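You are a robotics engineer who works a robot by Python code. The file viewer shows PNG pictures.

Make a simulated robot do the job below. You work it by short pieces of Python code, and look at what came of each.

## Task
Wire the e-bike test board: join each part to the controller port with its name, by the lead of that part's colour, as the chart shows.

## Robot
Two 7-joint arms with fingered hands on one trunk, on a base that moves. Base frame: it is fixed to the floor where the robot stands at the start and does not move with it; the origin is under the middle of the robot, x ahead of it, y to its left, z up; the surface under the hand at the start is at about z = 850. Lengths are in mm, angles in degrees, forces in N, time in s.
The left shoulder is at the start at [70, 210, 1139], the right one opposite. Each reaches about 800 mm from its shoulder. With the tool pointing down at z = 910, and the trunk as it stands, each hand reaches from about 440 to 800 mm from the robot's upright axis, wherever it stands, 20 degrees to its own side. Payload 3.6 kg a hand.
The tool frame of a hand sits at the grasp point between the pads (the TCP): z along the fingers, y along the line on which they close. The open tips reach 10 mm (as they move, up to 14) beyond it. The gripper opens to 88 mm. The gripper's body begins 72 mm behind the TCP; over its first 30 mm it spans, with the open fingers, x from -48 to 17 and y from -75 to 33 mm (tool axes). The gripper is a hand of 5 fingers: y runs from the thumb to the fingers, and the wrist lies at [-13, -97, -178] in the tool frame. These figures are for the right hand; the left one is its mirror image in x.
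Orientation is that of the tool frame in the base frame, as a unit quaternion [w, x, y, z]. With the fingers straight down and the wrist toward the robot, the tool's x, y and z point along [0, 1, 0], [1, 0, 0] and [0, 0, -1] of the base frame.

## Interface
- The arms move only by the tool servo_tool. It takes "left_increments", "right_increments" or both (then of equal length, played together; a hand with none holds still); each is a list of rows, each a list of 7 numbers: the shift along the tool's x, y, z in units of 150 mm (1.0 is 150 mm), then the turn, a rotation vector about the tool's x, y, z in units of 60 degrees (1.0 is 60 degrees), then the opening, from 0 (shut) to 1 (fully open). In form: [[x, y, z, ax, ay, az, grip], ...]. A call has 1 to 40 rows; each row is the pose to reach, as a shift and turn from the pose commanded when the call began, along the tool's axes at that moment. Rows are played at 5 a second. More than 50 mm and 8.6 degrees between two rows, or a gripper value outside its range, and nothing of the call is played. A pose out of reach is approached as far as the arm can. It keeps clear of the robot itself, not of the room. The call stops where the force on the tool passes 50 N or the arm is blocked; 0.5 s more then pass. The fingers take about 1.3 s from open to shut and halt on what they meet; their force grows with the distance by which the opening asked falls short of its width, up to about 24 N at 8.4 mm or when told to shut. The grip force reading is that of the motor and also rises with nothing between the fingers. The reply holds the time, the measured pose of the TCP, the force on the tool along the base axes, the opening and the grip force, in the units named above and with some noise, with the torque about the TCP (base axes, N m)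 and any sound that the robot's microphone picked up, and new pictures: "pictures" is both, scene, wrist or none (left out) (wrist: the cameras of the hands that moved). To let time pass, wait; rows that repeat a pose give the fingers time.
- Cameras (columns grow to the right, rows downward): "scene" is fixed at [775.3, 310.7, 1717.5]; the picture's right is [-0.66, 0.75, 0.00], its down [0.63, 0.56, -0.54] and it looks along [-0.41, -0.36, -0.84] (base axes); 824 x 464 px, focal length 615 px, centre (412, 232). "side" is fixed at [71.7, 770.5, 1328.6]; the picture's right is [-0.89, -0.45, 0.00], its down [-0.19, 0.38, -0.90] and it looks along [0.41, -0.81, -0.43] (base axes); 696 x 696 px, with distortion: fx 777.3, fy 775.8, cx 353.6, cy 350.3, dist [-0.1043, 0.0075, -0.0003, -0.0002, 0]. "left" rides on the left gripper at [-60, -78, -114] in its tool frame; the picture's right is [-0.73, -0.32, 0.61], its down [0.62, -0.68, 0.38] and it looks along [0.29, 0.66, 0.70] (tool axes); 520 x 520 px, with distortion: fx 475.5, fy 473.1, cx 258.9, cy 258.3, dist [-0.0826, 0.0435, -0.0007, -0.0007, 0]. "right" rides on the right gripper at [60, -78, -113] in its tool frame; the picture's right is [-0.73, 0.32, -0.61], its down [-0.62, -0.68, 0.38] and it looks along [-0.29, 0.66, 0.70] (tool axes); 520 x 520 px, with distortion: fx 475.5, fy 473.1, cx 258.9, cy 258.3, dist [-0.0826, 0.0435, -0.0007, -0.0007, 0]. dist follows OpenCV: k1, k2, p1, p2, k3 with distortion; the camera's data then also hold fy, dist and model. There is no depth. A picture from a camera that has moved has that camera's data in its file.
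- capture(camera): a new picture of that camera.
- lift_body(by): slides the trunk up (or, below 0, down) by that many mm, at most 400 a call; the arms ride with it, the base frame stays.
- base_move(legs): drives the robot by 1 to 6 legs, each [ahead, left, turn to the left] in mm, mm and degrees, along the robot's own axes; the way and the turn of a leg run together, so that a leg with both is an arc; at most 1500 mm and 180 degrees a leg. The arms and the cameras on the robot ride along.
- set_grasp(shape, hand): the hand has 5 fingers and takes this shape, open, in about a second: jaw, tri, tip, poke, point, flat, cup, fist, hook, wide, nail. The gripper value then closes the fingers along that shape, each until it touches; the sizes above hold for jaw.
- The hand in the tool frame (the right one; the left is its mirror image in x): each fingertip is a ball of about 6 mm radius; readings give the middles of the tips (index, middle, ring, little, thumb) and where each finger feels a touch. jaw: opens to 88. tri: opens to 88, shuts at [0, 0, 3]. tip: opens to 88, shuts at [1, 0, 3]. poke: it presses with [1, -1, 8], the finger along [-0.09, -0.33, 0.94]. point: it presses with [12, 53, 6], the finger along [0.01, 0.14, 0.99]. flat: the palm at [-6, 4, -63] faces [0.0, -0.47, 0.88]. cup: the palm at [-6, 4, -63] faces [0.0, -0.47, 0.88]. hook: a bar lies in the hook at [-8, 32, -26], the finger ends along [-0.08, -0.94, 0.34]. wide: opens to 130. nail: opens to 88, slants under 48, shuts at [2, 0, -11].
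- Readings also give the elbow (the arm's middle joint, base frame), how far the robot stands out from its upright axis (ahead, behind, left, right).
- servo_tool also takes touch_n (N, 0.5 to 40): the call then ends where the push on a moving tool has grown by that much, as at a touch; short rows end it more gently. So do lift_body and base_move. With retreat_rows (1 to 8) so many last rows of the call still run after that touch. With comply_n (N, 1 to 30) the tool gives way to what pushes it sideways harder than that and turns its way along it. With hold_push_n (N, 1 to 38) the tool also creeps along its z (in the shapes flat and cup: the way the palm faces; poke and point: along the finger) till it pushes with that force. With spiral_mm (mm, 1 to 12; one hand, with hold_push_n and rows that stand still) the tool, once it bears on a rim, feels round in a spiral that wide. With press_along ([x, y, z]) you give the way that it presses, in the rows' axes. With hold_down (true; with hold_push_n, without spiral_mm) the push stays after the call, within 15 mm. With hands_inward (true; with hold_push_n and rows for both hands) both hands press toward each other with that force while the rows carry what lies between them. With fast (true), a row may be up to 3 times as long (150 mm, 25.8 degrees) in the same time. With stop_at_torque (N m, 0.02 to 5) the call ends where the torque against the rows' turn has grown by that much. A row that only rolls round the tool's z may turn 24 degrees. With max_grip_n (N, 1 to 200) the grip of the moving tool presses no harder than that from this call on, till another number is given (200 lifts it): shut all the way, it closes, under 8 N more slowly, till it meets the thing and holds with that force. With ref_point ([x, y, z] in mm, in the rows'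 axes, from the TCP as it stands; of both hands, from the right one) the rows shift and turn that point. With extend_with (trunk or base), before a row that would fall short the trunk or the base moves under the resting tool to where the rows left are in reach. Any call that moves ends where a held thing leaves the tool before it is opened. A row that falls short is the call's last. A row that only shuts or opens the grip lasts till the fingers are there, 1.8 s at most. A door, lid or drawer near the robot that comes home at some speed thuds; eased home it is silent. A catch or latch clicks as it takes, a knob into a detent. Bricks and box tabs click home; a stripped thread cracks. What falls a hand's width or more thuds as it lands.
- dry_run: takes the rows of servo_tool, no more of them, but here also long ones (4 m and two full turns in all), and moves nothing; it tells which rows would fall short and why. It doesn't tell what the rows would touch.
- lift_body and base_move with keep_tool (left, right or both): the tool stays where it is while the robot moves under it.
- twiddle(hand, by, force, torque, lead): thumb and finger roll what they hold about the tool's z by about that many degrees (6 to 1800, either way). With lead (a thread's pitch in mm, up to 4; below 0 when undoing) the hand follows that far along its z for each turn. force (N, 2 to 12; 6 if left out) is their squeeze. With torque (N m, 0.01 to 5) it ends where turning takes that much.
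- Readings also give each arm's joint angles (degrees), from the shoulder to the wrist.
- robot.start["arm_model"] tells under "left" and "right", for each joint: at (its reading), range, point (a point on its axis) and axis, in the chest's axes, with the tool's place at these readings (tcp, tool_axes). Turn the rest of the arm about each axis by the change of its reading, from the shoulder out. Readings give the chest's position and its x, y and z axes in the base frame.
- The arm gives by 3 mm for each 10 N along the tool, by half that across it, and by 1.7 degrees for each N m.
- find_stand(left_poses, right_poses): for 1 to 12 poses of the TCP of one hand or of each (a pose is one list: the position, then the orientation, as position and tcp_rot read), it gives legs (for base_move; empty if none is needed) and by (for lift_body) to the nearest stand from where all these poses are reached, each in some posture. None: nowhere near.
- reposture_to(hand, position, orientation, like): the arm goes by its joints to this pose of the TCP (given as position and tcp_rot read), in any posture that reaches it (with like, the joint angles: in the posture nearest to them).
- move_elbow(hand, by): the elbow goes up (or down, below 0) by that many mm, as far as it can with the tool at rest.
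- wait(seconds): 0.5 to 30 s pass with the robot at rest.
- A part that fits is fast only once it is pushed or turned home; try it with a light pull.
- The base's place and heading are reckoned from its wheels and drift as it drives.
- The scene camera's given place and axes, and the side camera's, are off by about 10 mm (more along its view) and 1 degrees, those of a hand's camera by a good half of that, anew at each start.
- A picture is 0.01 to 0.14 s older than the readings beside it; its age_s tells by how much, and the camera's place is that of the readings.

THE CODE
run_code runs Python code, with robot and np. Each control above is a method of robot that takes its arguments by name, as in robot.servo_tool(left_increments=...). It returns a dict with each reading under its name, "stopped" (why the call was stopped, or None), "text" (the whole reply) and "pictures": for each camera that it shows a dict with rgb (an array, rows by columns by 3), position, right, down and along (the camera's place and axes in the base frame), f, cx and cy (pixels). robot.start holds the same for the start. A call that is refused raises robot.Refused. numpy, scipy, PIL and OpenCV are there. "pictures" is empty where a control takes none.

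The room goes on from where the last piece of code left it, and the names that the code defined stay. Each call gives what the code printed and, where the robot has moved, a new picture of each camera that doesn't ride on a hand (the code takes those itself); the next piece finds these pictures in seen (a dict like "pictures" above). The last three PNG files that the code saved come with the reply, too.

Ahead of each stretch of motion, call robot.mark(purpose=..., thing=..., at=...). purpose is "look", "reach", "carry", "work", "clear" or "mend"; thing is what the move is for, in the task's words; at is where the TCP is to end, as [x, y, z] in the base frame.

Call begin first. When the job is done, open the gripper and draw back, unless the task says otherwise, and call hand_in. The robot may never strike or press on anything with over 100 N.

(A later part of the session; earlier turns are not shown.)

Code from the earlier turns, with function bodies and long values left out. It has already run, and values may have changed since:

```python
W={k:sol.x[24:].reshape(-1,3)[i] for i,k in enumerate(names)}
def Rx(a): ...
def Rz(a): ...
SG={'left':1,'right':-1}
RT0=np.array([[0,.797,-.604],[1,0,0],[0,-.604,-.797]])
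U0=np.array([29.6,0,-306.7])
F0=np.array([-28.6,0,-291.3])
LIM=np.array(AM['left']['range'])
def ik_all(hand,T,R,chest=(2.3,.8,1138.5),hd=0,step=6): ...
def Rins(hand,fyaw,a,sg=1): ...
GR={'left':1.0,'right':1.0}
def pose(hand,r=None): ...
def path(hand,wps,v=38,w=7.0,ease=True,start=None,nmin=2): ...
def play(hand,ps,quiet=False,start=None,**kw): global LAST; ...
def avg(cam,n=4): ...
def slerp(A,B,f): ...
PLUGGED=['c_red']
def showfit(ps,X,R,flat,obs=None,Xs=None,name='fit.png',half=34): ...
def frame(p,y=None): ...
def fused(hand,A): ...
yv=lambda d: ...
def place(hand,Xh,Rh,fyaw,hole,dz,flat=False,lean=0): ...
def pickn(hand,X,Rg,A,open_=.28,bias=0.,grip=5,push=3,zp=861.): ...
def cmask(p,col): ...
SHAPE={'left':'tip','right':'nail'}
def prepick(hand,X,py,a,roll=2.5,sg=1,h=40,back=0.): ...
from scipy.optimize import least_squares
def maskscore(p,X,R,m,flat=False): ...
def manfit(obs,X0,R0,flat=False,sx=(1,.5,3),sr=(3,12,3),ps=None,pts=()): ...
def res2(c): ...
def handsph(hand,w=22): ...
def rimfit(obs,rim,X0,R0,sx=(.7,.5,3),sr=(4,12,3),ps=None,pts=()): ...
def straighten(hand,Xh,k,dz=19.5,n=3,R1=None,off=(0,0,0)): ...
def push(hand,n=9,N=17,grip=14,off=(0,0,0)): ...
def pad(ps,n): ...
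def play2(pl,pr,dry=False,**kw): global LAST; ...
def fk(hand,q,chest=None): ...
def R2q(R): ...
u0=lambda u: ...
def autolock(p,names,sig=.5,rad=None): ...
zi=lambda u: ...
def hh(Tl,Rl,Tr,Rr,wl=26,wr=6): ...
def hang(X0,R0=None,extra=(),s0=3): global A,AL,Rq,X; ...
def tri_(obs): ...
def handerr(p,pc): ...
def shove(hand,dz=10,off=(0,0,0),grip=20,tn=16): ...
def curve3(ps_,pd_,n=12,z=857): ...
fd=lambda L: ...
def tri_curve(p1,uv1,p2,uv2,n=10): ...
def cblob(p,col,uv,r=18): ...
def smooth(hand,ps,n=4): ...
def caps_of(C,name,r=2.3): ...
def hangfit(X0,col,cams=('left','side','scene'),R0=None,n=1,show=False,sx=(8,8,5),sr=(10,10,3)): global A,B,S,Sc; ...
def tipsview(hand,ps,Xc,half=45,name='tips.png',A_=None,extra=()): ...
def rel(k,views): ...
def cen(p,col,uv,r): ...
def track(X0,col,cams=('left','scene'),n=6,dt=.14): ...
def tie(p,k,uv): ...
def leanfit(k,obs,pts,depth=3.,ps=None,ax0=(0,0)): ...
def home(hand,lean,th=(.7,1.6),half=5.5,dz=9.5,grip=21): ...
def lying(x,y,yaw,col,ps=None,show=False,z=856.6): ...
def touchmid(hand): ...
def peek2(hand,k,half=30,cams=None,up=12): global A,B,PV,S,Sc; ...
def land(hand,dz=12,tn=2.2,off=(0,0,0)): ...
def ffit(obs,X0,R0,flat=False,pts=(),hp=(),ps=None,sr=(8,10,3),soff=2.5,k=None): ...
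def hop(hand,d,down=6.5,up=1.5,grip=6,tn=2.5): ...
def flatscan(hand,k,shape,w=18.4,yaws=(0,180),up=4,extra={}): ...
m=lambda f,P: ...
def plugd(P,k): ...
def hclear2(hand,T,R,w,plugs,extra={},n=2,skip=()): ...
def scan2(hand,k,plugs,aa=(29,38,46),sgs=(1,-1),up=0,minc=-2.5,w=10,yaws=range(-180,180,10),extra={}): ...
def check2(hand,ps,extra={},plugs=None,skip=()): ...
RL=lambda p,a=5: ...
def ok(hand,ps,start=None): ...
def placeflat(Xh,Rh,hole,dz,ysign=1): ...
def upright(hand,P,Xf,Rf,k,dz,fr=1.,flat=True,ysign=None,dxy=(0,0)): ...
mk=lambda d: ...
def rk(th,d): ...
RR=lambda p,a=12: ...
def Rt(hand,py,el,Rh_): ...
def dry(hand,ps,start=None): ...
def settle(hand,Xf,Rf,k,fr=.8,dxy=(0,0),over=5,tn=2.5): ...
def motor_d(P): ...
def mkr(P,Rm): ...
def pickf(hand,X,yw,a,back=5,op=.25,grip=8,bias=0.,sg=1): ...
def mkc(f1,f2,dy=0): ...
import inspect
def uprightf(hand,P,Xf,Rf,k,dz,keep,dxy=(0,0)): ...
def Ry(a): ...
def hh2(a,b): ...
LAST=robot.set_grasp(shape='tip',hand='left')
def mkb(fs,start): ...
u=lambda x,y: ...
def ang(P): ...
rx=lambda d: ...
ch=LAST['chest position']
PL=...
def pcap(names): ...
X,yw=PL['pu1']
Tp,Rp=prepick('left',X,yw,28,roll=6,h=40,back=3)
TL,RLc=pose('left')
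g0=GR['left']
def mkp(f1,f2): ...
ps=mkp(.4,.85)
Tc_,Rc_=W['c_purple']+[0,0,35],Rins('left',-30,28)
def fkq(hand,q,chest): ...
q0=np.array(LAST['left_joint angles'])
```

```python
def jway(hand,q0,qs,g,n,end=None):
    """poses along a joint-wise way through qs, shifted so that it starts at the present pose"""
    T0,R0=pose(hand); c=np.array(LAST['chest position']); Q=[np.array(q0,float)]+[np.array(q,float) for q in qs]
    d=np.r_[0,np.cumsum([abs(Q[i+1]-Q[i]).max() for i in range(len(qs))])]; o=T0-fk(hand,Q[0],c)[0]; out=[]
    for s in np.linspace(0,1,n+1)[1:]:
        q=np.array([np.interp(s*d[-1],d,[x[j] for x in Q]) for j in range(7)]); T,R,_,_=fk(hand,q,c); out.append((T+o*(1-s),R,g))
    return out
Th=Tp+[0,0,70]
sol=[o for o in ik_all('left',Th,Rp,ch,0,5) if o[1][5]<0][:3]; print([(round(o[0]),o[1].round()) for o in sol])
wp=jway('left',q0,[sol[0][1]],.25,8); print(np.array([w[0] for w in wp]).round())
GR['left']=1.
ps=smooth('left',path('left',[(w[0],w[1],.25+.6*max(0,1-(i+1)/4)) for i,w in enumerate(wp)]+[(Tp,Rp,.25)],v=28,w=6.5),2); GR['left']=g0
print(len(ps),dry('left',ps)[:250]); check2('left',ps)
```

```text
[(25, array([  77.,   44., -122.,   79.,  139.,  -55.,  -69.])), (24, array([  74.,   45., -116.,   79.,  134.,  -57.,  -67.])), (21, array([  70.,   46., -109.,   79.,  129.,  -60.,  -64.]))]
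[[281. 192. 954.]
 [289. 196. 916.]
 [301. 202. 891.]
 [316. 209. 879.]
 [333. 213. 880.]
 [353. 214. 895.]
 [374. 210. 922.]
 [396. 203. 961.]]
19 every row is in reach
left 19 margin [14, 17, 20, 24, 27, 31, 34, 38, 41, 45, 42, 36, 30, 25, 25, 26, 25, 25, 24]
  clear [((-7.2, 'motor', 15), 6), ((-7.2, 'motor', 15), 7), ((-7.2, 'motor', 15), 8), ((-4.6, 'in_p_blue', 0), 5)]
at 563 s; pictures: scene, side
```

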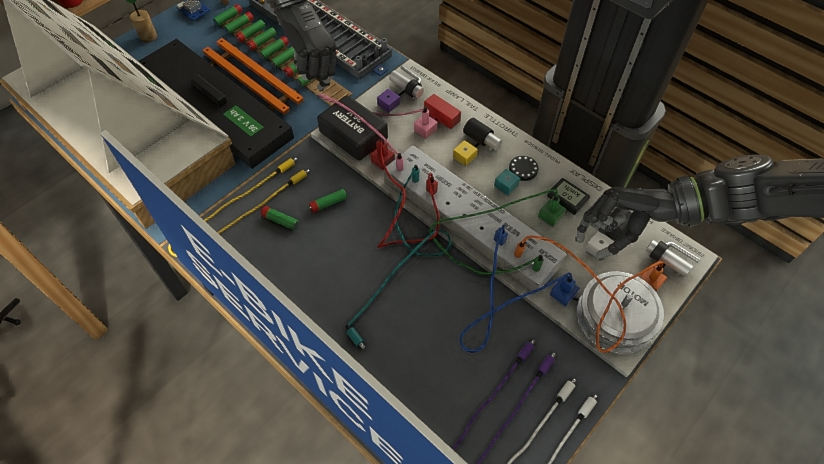

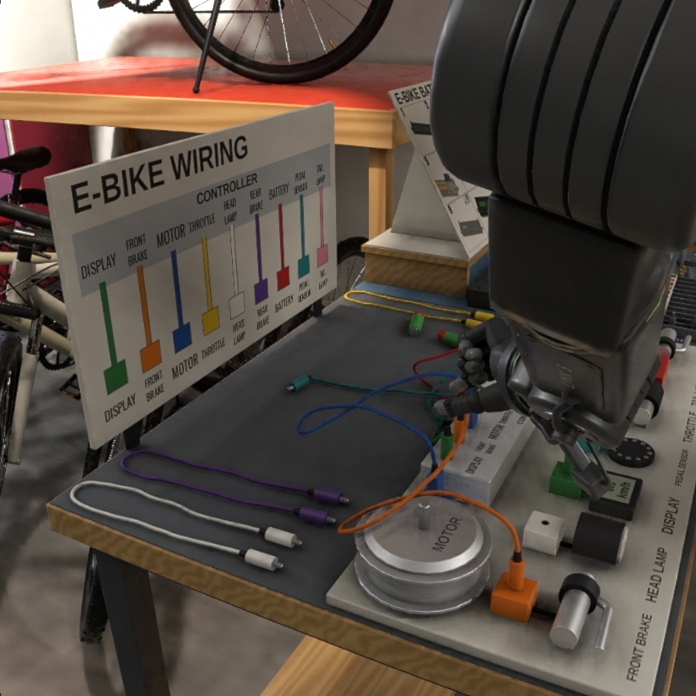

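```python
def via(hand,Tw,qa,qb,f=.45):
    qm=np.array(qa)*(1-f)+np.array(qb)*f; qm[5]=0; c=np.array(LAST['chest position'])
    def r_(q): return np.r_[(fk(hand,q,c)[0]-Tw)/3,(q-qm)/np.array([25,25,25,25,20,.3,20]),np.maximum(0,LIM[:,0]+12-q),np.maximum(0,q-LIM[:,1]+12)]
    return least_squares(r_,qm).x
for Tw in[(400,200,1010),(440,190,1030),(380,150,1020)]:
    qv=via('left',np.array(Tw),q0,sol[0][1]); wp=jway('left',q0,[qv,sol[0][1]],.25,10)
    wp=[(np.array([w[0][0],w[0][1],max(w[0][2],1000 if i<6 else 975 if i<9 else 0)]),w[1],w[2]) for i,w in enumerate(wp)]
    print(qv.round(),np.array([w[0] for w in wp]).round().tolist())
    GR['left']=1.
    ps=smooth('left',path('left',[(w[0],w[1],.25+.6*max(0,1-(i+1)/4)) for i,w in enumerate(wp)]+[(Tp,Rp,.25)],v=28,w=6.5),2); GR['left']=g0
    print(len(ps),dry('left',ps)[:250]); globals()['ps_%d'%Tw[0]]=ps
```

```text
[  67.   74. -114.  119.  111.    0.  -93.] [[305.0, 194.0, 1000.0], [337.0, 196.0, 1000.0], [368.0, 199.0, 1000.0], [398.0, 201.0, 1008.0], [398.0, 202.0, 1000.0], [394.0, 204.0, 1000.0], [391.0, 206.0, 975.0], [390.0, 207.0, 975.0], [392.0, 206.0, 975.0], [396.0, 203.0, 961.0]]
20 every row is in reach
[  69.   71. -111.  116.  111.    0.  -93.] [[314.0, 191.0, 1000.0], [356.0, 192.0, 1000.0], [398.0, 192.0, 1004.0], [436.0, 191.0, 1026.0], [434.0, 193.0, 1000.0], [424.0, 196.0, 1000.0], [414.0, 199.0, 975.0], [405.0, 202.0, 975.0], [399.0, 203.0, 975.0], [396.0, 203.0, 961.0]]
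22 every row is in reach
[  67.   70. -114.  122.  111.    0.  -93.] [[303.0, 182.0, 1000.0], [330.0, 172.0, 1000.0], [356.0, 162.0, 1002.0], [379.0, 152.0, 1018.0], [381.0, 160.0, 1000.0], [380.0, 171.0, 1000.0], [380.0, 182.0, 975.0], [383.0, 191.0, 975.0], [388.0, 199.0, 975.0], [396.0, 203.0, 961.0]]
20 every row is in reach
at 563 s; pictures: scene, side
```

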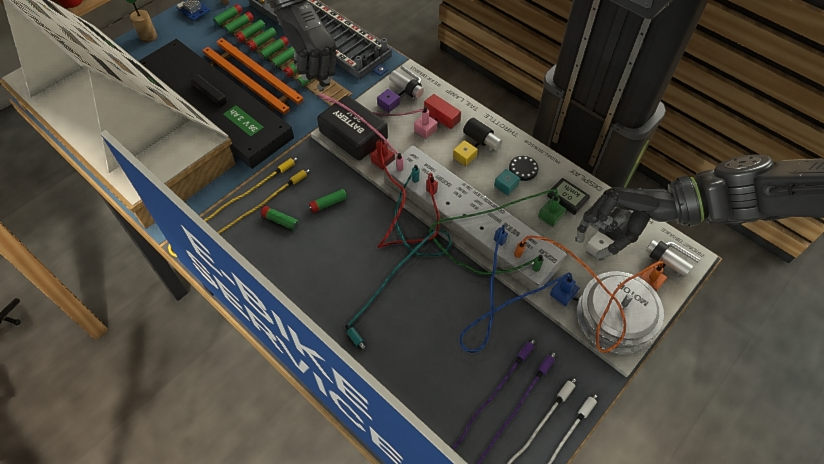

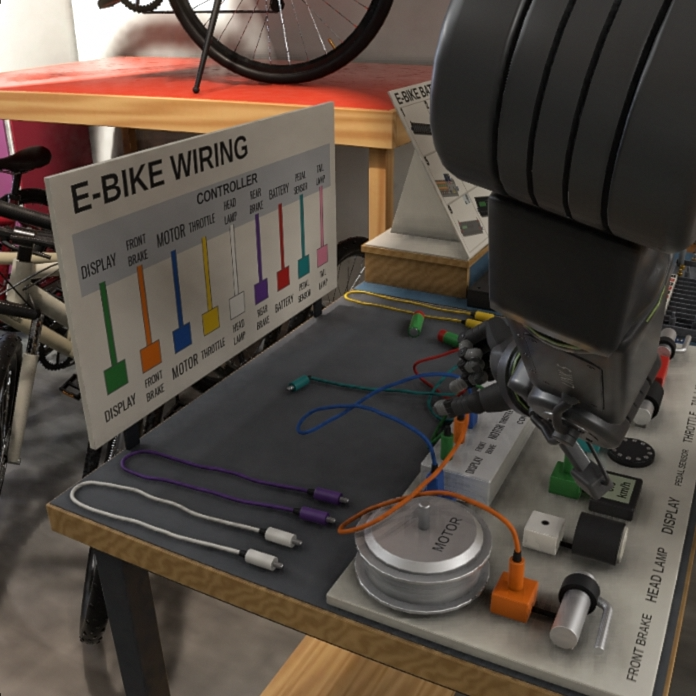

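```python
ps=ps_400; check2('left',ps)
robot.mark(purpose='reach',thing='purple lead plug',at=[float(v) for v in Tp])
LAST=robot.set_grasp(shape='nail',hand='left'); GR['left']=1.; SHAPE['left']='nail'
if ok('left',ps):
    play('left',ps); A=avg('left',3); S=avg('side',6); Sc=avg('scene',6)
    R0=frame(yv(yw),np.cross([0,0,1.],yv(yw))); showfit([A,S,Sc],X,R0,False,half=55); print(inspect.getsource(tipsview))
```

```text
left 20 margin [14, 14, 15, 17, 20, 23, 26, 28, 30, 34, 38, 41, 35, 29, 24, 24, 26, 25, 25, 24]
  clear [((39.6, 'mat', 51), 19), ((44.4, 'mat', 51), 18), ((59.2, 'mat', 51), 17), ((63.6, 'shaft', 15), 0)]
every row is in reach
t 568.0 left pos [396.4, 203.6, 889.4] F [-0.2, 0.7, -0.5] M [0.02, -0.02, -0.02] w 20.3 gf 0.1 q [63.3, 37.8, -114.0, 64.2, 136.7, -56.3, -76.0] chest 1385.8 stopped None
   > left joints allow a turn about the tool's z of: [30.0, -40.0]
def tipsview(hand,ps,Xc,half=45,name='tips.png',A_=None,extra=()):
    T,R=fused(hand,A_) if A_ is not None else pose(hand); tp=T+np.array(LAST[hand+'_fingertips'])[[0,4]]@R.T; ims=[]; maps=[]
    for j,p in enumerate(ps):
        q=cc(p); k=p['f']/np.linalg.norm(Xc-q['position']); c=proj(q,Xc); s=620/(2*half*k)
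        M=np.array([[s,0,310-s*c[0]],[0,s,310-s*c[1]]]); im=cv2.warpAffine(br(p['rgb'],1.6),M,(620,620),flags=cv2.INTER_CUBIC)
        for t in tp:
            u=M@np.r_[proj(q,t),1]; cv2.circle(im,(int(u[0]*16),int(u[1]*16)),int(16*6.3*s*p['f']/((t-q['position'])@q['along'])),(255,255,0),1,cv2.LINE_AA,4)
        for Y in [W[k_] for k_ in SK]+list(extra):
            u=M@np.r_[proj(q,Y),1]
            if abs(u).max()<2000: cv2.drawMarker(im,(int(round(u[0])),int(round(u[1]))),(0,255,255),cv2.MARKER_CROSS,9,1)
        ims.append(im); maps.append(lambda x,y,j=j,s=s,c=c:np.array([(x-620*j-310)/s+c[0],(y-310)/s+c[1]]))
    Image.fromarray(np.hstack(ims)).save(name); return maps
at 568 s; pictures: scene, side, fit.png
```

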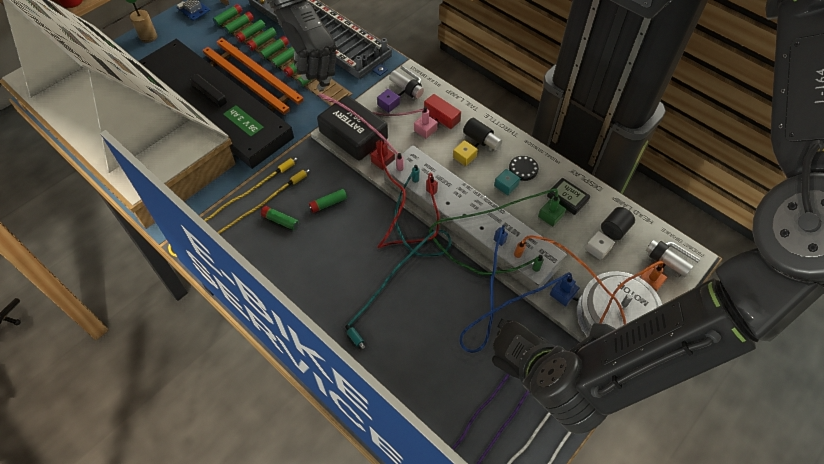

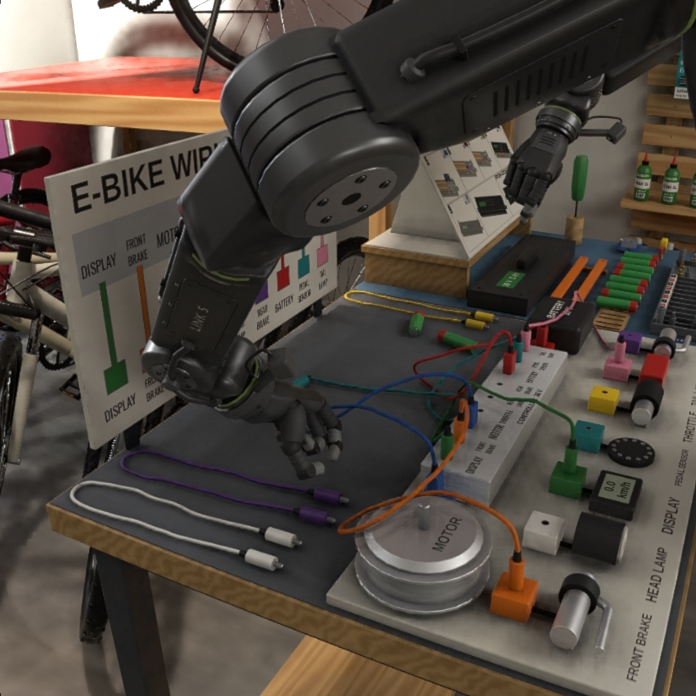

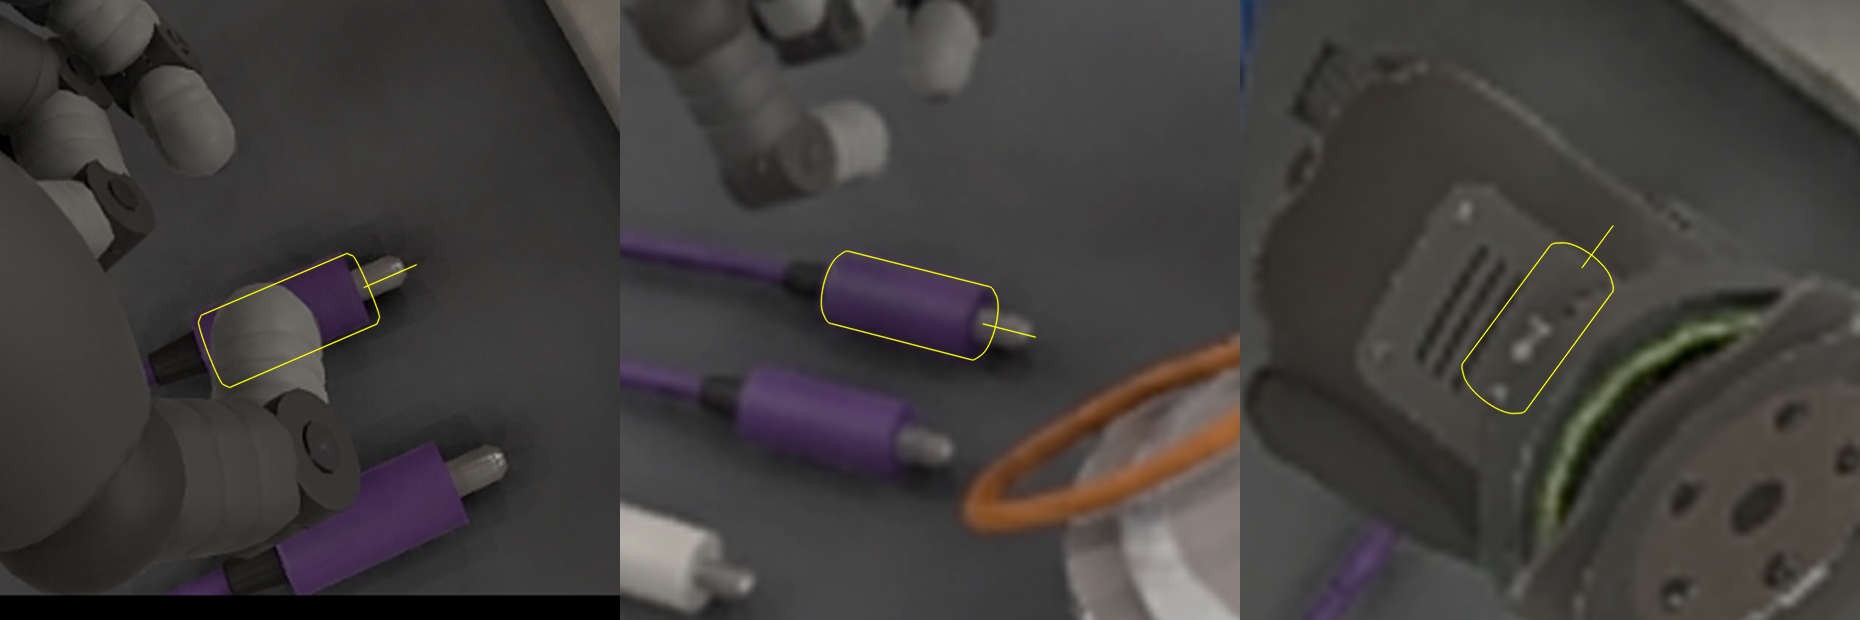

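```python
X=X+[1.2,0,0]
pickn('left',X-yv(yw)*3,Rp,A,open_=.25,grip=6,push=3.5,zp=860.); print(LAST['left_fingertips'])
A=avg('left',3); S=avg('side',6); T,R=fused('left',A); print(T+np.array(LAST['left_fingertips'])[[0,4]]@R.T)
showfit([A,S],X,R0,False,half=45)
```

```text
t 571.0 left pos [395.6, 201.7, 851.0] F [-1.9, -1.1, 5.5] M [0.15, -0.01, 0.01] w 21.2 gf 0.0 q [57.0, 32.3, -111.1, 52.6, 137.2, -58.3, -80.8] chest 1385.0 stopped None
   > left_mean force: [-0.11, -1.17, 5.2]
   > left_touch: [-, -, -, -, [2.1, -33.6, -10.4]]
   > right_mean force: [0.13, -0.11, -0.02]
   > left joints allow a turn about the tool's z of: [20.0, -40.0]
t 573.3 left pos [396.2, 203.3, 850.5] F [1.6, -0.6, 3.7] M [0.11, 0.01, 0.01] w 6.4 gf 5.9 q [56.8, 32.3, -111.0, 52.6, 137.2, -58.3, -81.0] chest 1385.0 stopped None
   > left_mean force: [0.46, 0.24, 3.68]
   > left_touch: [[0.4, 2.4, -6.4], -, -, -, [0.2, -12.8, -7.1]]
   > right_mean force: [0.13, -0.11, 0.23]
   > left joints allow a turn about the tool's z of: [20.0, -40.0]
[[-2.4, 6.8, -9.5], [7.0, -1.9, -48.2], [20.8, -4.0, -53.4], [31.0, -3.8, -59.4], [-2.4, -14.1, -11.8]]
[[399.76 195.6  859.34]
 [399.33 216.18 863.64]]
at 573 s; pictures: scene, side, fit.png
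```

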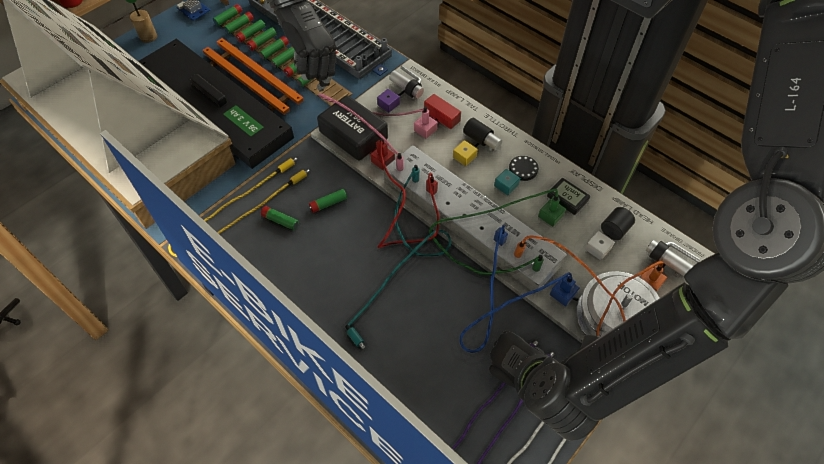

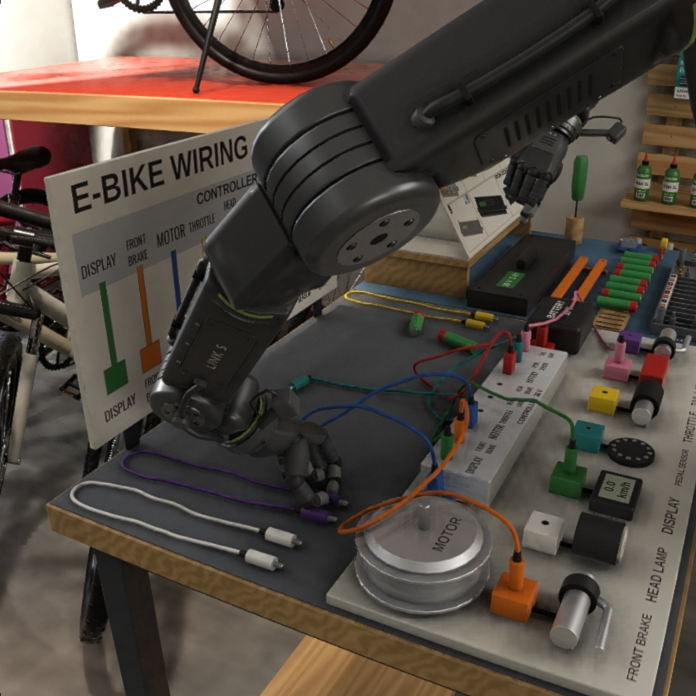

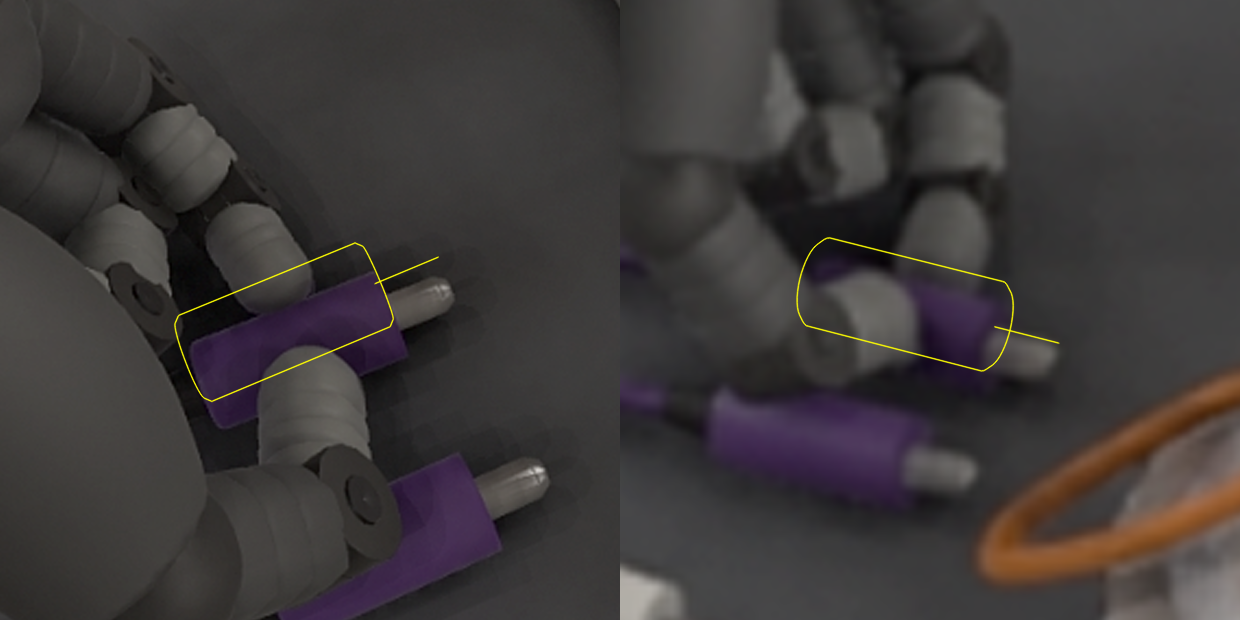

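```python
T,R=pose('left')
robot.mark(purpose='mend',thing='purple lead plug',at=[float(v) for v in T+[0,-14,-3]])
play('left',[(T+[0,-4,.6],R,0),(T+[0,-10,.6],R,0),(T+[0,-15,.6],R,0)],max_grip_n=6); print(LAST['left_fingertips'])
A=avg('left',3); S=avg('side',6); T,R=fused('left',A); tp=T+np.array(LAST['left_fingertips'])[[0,4]]@R.T; print(tp)
X=np.array([X[0],tp[:,1].mean(),856.5]); showfit([A,S],X,R0,False,half=45)
```

```text
t 574.3 left pos [395.1, 188.7, 851.2] F [-1.7, 1.0, 1.7] M [0.02, 0.01, 0.01] w 6.0 gf 2.8 q [56.8, 31.4, -110.8, 53.6, 136.5, -57.3, -79.2] chest 1386.2 stopped None
   > left_touch: [[-0.6, 3.1, -6.2], -, -, -, [-0.1, -8.5, -5.7]]
   > left joints allow a turn about the tool's z of: [20.0, -40.0]
[[-2.4, 6.8, -9.5], [6.6, -2.7, -45.5], [21.0, -4.7, -52.3], [30.2, -5.7, -56.5], [-2.4, -14.1, -11.8]]
[[399.26 181.03 860.22]
 [398.84 201.63 864.43]]
at 574 s; pictures: scene, side, fit.png
```

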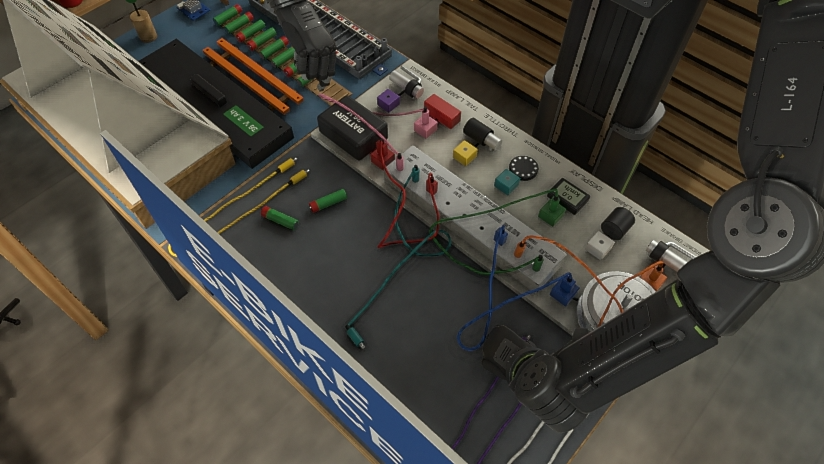

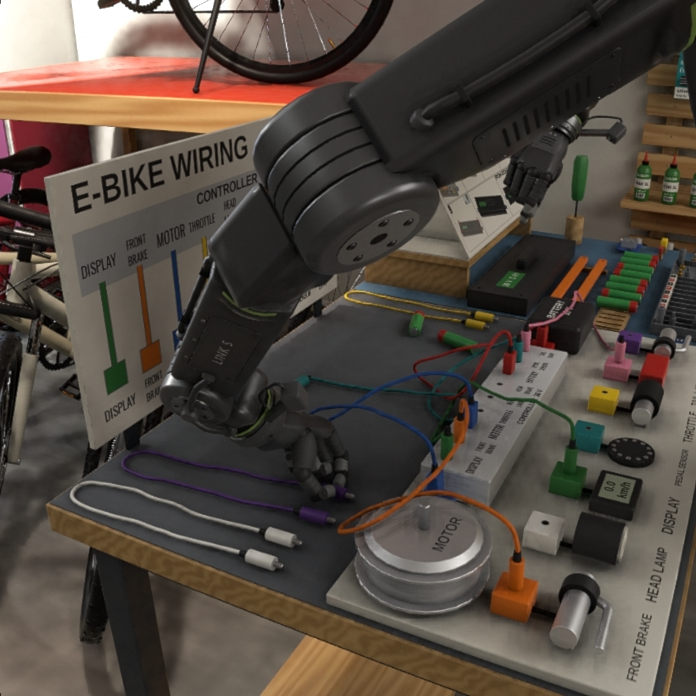

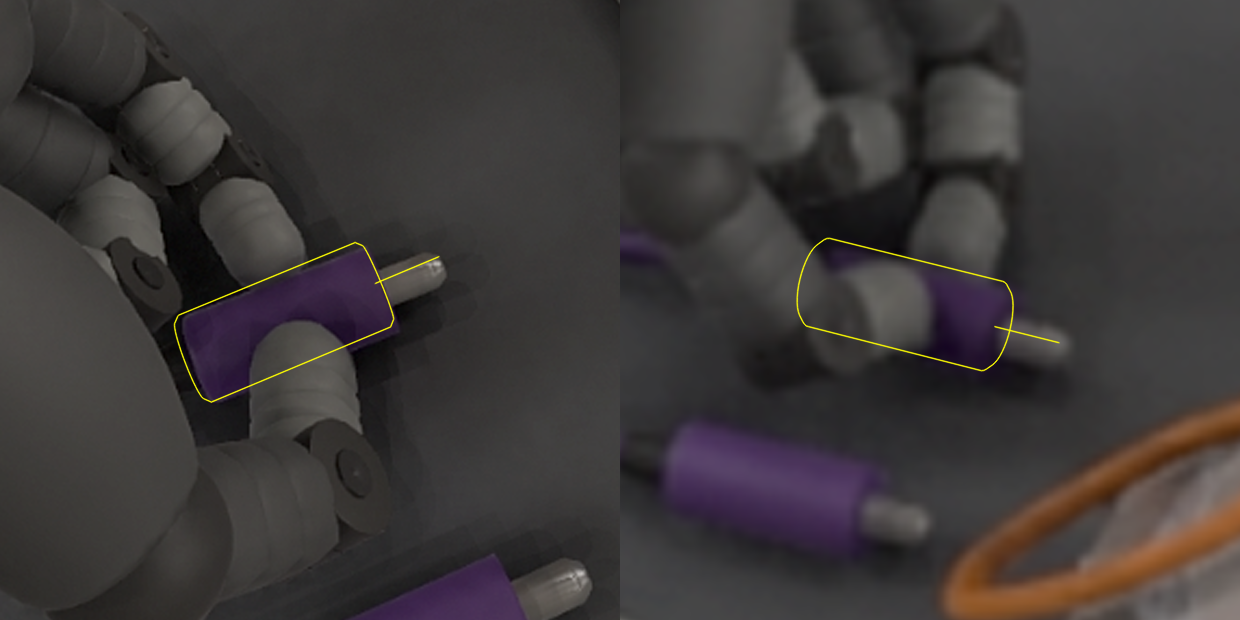

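```python
st=fused('left',A); X=np.array([398.2,187.8,856.5])
Tg,Rp=prepick('left',X,yw,28,roll=2,h=-1.5,back=3)
play('left',[(st[0]+[0,-4,.3],st[1],0),(st[0]+[0,-3.5,1.5],slerp(st[1],Rp,.5),.2),(Tg+[0,0,1.5],Rp,.24),(Tg,Rp,.24)],start=st,quiet=True)
T0,R0_=pose('left'); play('left',[(T0,R0_,.24)]*3,hold_push_n=3.5,press_along=list(R0_.T@[0,0,-1]))
T0,R0_=pose('left'); play('left',[(T0,R0_,0)]*2,hold_push_n=3.5,press_along=list(R0_.T@[0,0,-1]),max_grip_n=6); print(LAST['left_fingertips'])
A=avg('left',3); S=avg('side',6); T,R=fused('left',A); tp=T+np.array(LAST['left_fingertips'])[[0,4]]@R.T; print(tp)
X=np.array([X[0],tp[:,1].mean(),856.5]); showfit([A,S],X,R0,False,half=45)
```

```text
t 576.7 left pos [395.1, 188.2, 846.8] F [1.4, 1.1, 3.4] M [0.01, -0.07, -0.01] w 21.3 gf 0.0 q [53.8, 30.7, -107.0, 49.1, 138.9, -60.4, -85.2] chest 1386.2 stopped None
   > left_mean force: [0.44, 0.17, 1.14]
   > left_touch: [[2.2, 18.6, -6.1], [10.2, 1.6, -21.3], -, -, -]
   > right_mean force: [-0.08, -0.19, 0.02]
   > left joints allow a turn about the tool's z of: [10.0, -50.0]
t 579.2 left pos [396.1, 187.5, 845.9] F [-0.5, -0.2, 1.5] M [0.04, -0.02, -0.03] w 8.6 gf 3.2 q [53.7, 30.5, -106.8, 48.6, 138.8, -60.6, -85.3] chest 1386.1 stopped None
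   > left_mean force: [-0.59, -0.13, 3.29]
   > left_touch: [[-1.6, 5.9, -10.5], -, -, -, [-2.1, -8.5, -10.5]]
   > right_mean force: [0.22, 0.0, -0.19]
   > left joints allow a turn about the tool's z of: [10.0, -50.0]
[[-2.9, 7.7, -10.7], [6.4, -2.3, -48.6], [21.0, -3.1, -54.0], [30.5, -5.5, -58.4], [-2.3, -13.9, -11.6]]
[[400.38 180.08 856.63]
 [399.74 201.66 857.9 ]]
at 579 s; pictures: scene, side, fit.png
```

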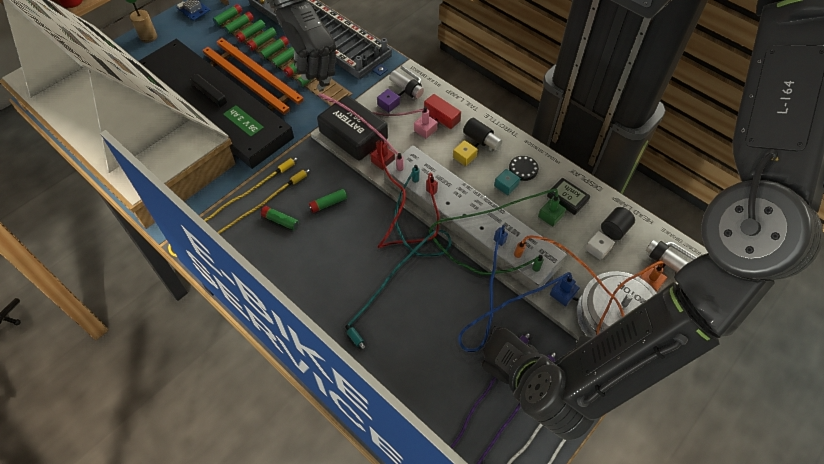

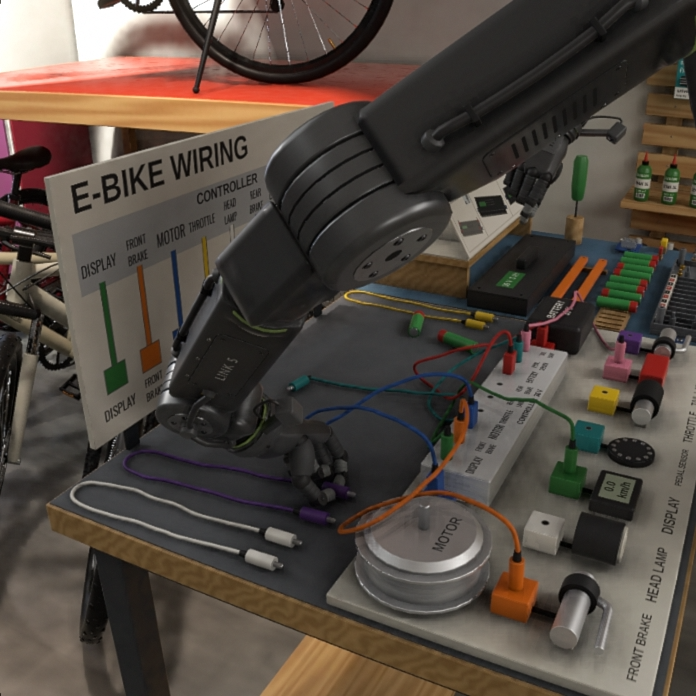

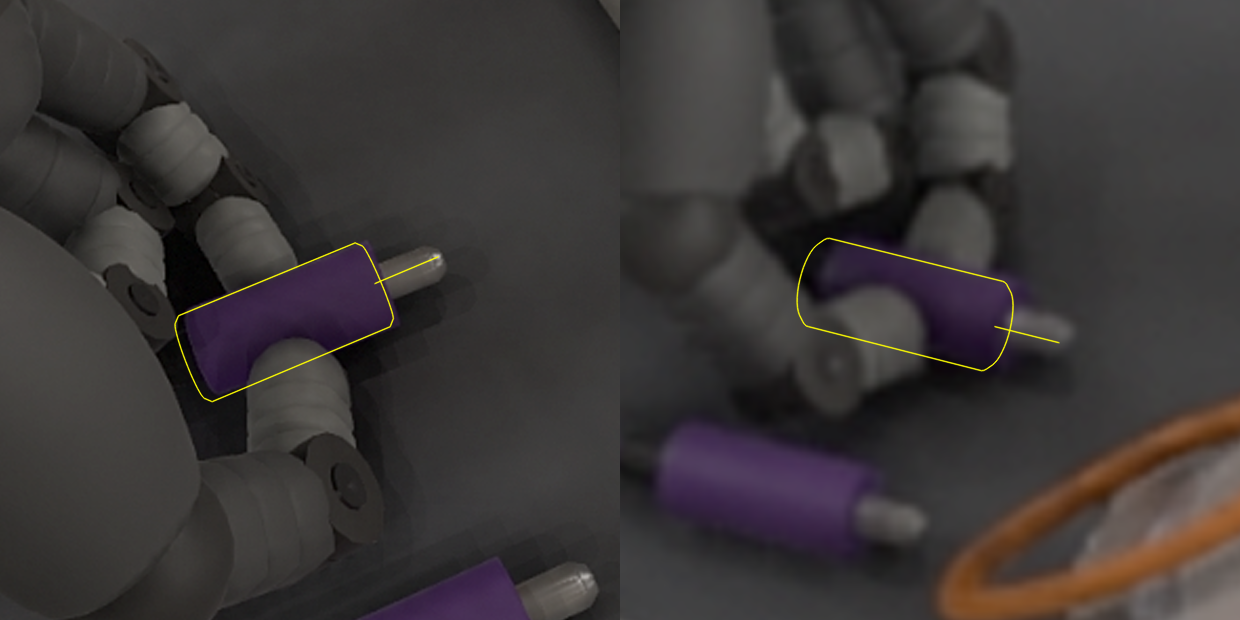

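```python
T,R=fused('left',A); Xh=np.array(LAST['left_fingertips'])[[0,4]].mean(0)+R.T@(yv(yw)*3.3+[0,0,-.6]); Rh=R.T@R0
Ti,Ri=place('left',Xh,Rh,-30,W['c_purple'],12); print(Ti,np.degrees(np.arcsin(-Ri[2,2])))
T,R=pose('left')
def mkq(f1,f2,f3): return smooth('left',path('left',[(T+[3,0,45],R,0),((415,175,1020),slerp(R,Ri,f1),0),((400,60,1075),slerp(R,Ri,f2),0),((325,-35,1030),slerp(R,Ri,f3),0),(Ti+[3,0,35],Ri,0),(Ti,Ri,0)],v=26,w=6.),3)
for f in[(.15,.6,.97),(.3,.75,1),(.05,.4,.9)]:
    ps=mkq(*f); print(f,len(ps),dry('left',ps)[:200])
ps=mkq(.15,.6,.97); check2('left',ps)
print([int(hh2(a,(*pose('right'),0))) for a in ps])
```

```text
[301.94 -52.1  932.92] 28.086370974728453
(0.15, 0.6, 0.97) 28 every row is in reach
(0.3, 0.75, 1) 27 every row is in reach
(0.05, 0.4, 0.9) 28 every row is in reach
left 28 margin [21, 23, 24, 27, 26, 24, 26, 28, 31, 36, 37, 34, 30, 26, 23, 20, 18, 16, 15, 15, 16, 18, 21, 26, 30, 34, 36, 36]
  clear [((0.4, 'mat', 51), 0), ((10.2, 'in_c_red', 3), 27), ((12.3, 'in_c_red', 3), 26), ((13.0, 'mat', 51), 1)]
[442, 438, 431, 423, 415, 408, 402, 396, 386, 373, 357, 342, 327, 313, 298, 283, 267, 251, 236, 221, 209, 200, 195, 193, 195, 200, 203, 204]
at 579 s; pictures: scene, side
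```

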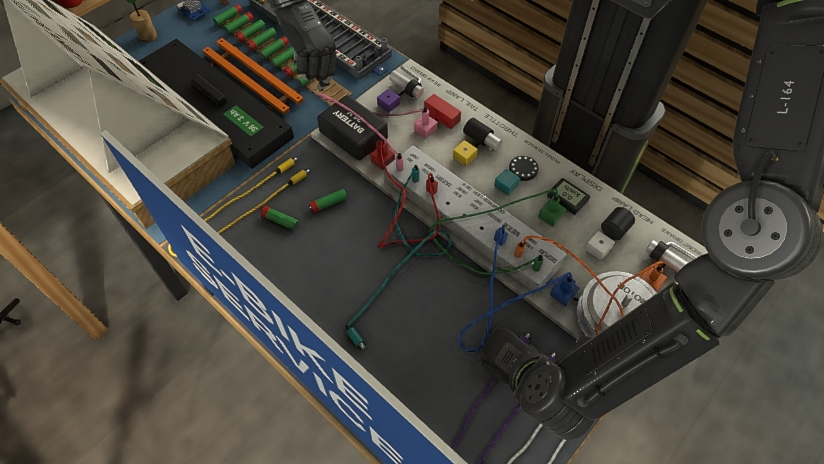

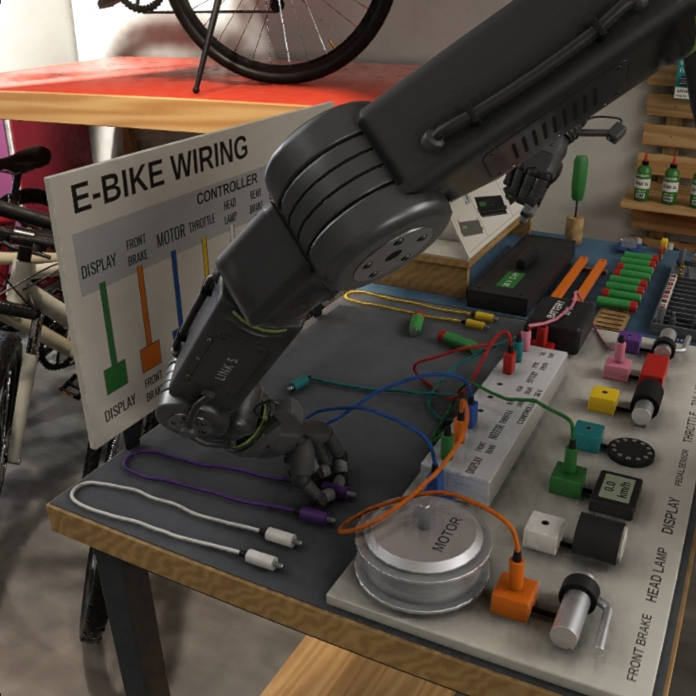

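```python
robot.mark(purpose='carry',thing='purple plug to the REAR BRAKE port',at=[float(v) for v in Ti])
play('left',ps,max_grip_n=7); print(LAST['left_fingertips'],LAST['left_elbow'])
mp=peek2('left','c_purple',half=38,up=24)
```

```text
t 585.2 left pos [302.4, -52.4, 932.9] F [-0.1, 0.2, -0.2] M [-0.01, -0.02, 0.03] w 7.6 gf 2.7 q [15.2, 36.8, -81.0, 108.1, -18.4, -9.1, -30.7] chest 1384.5 stopped None
   > left_touch: [[-3.0, 4.6, -9.0], -, -, -, [-2.4, -7.6, -11.8]]
   > left joints allow a turn about the tool's z of: [120.0, -120.0]
[[-3.1, 9.3, -9.8], [7.9, -2.8, -46.0], [21.1, -5.1, -51.8], [30.8, -5.7, -56.9], [-1.9, -12.0, -11.0]] [145.2, 370.3, 1130.3]
left c_teal [330.  86.] left c_red [396. 146.] left c_purple [493. 232.] side c_teal [1085.  253.] side c_red [1001.  365.] side c_purple [914. 487.] side c_white [820. 617.] scene c_red [1317.  265.] scene c_purple [1539.  427.] scene c_white [1766.  594.]
at 585 s; pictures: scene, side, peek.png
```

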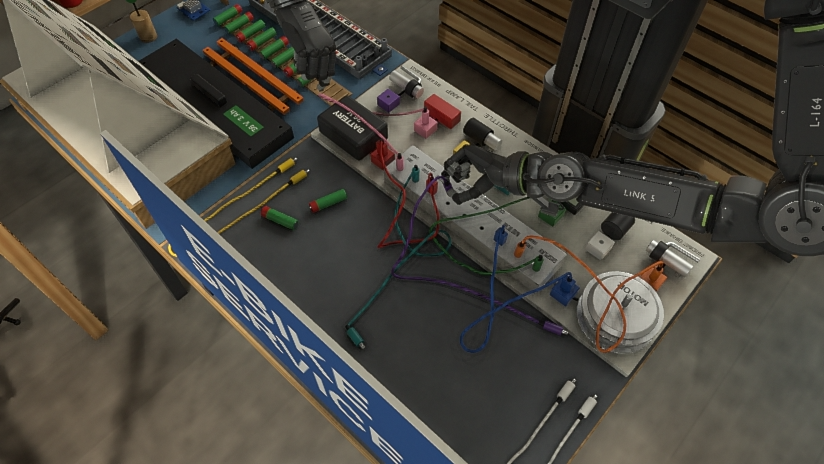

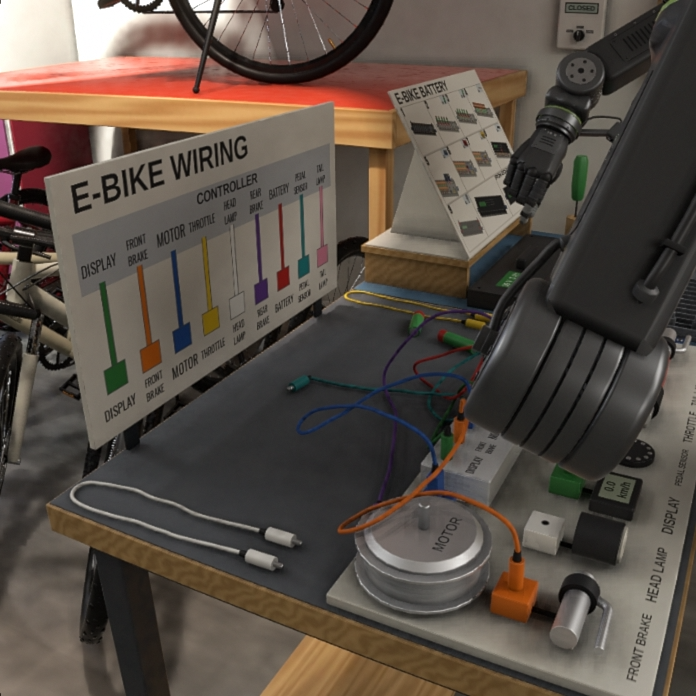

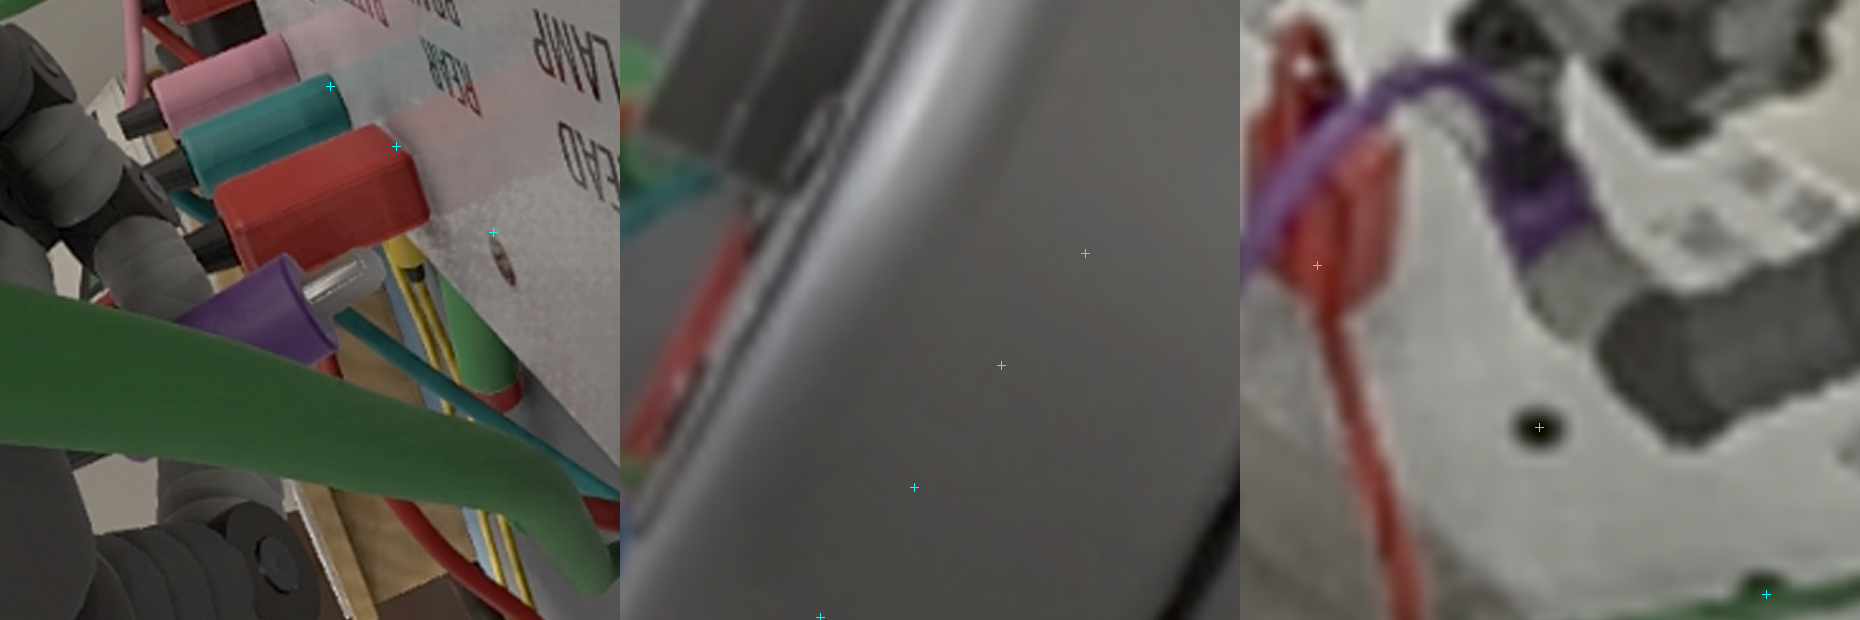

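```python
T,R=fused('left',A); Xw=T+R@Xh; Rw=R@Rh
obs=[(A,'b',[mp[0](*p) for p in [(182,319),(235,286),(284,255),(338,351),(315,364),(140,461)]]),
     (A,'p',[mp[0](*p) for p in [(312,279),(345,259),(368,251),(385,268),(375,292),(335,313)]]),
     (Sc,'b',[mp[2](*p) for p in [(1483,170),(1497,215),(1518,262),(1597,215),(1578,172)]])]
hp=[(A,mp[0](503,261),W['c_purple'],.7)]
Xf,Rf,off=ffit(obs,Xw,Rw,False,[(Sc,mp[2](1530,150),-19.,1.)],hp,[A,Sc],sr=(12,12,3),soff=4,k='c_purple')
print('tips in plug frame',(T+off+np.array(LAST['left_fingertips'])[[0,4]]@R.T-Xf)@Rf)
```

```text
ffit [ -2.6  -1.9   1.1  -1.1 -12.6   0.   -6.6   4.1   1.3] res [-0.7  0.5  2.3  0.5  0.2 -0.3 -1.5 -1.1 -0.8 -0.3 -1.4 -2.5 -0.5 -0.7 -2.  -1.9 -3.1 -0.2 -1.2 -0.1 -0. ] axis [-0.2   0.1  -0.98]
   ball-hole [-6.  -0.1 17.2] centre [-1.8 -2.3 38. ]
tips in plug frame [[ -6.13   9.3   -0.97]
 [ -7.73 -11.94  -2.64]]
at 585 s; pictures: fit.png
```

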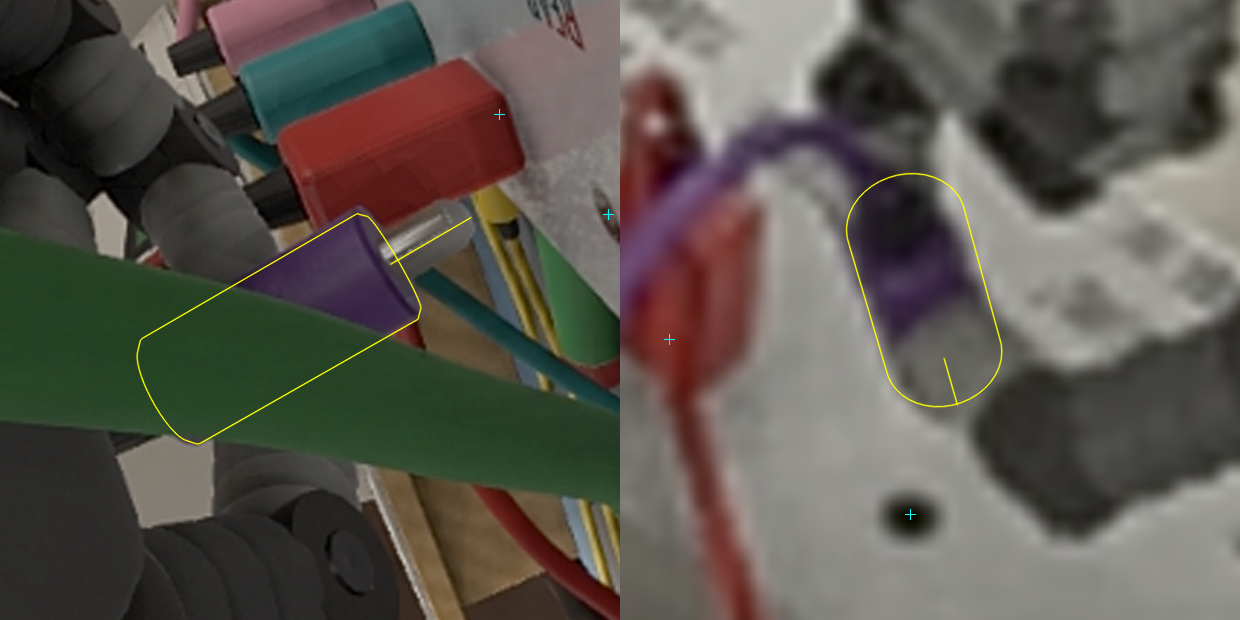

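```python
for fr in(0,.25,.5,.75):
    Tn,Rn,st=upright('left',A,Xf,Rf,'c_purple',0,fr=fr,flat=False)
    lean=(1-fr)*28*np.array([Rf[0,2],Rf[1,2],0])
    print(fr,Tn,np.degrees(np.arcsin(-Rn[2,2])).round(),hclear2('left',Tn+[-3.2,-2,1.3],Rn,10,PLUGGED,{},3,('c_purple',)),hclear2('left',Tn+[-3.2,-2,1.3]+lean+[0,0,-12],Rn,10,PLUGGED,{},3,('c_purple',)))
```

```text
0 [309.29 -52.61 919.21] 28.0 [(0.3, 'in_c_red', 3), (16.3, 'ctl', 75), (32.7, 'in_c_blue', 68)] [(6.3, 'in_c_red', 3), (8.4, 'ctl', 0), (26.4, 'p_green', 79)]
0.25 [308.15 -52.01 920.13] 25.0 [(1.7, 'in_c_red', 3), (10.6, 'ctl', 75), (31.5, 'in_p_green', 78)] [(4.8, 'ctl', 75), (6.2, 'in_c_red', 3), (21.7, 'p_green', 79)]
0.5 [306.96 -51.39 920.97] 22.0 [(3.1, 'in_c_red', 3), (5.4, 'ctl', 75), (26.6, 'p_green', 79)] [(2.4, 'ctl', 75), (6.1, 'in_c_red', 3), (18.5, 'p_green', 79)]
0.75 [305.73 -50.75 921.74] 19.0 [(1.4, 'ctl', 75), (4.6, 'in_c_red', 3), (22.2, 'p_green', 79)] [(1.4, 'ctl', 75), (6.1, 'in_c_red', 3), (17.2, 'p_green', 79)]
at 585 s; pictures: none, as the robot has not moved
```

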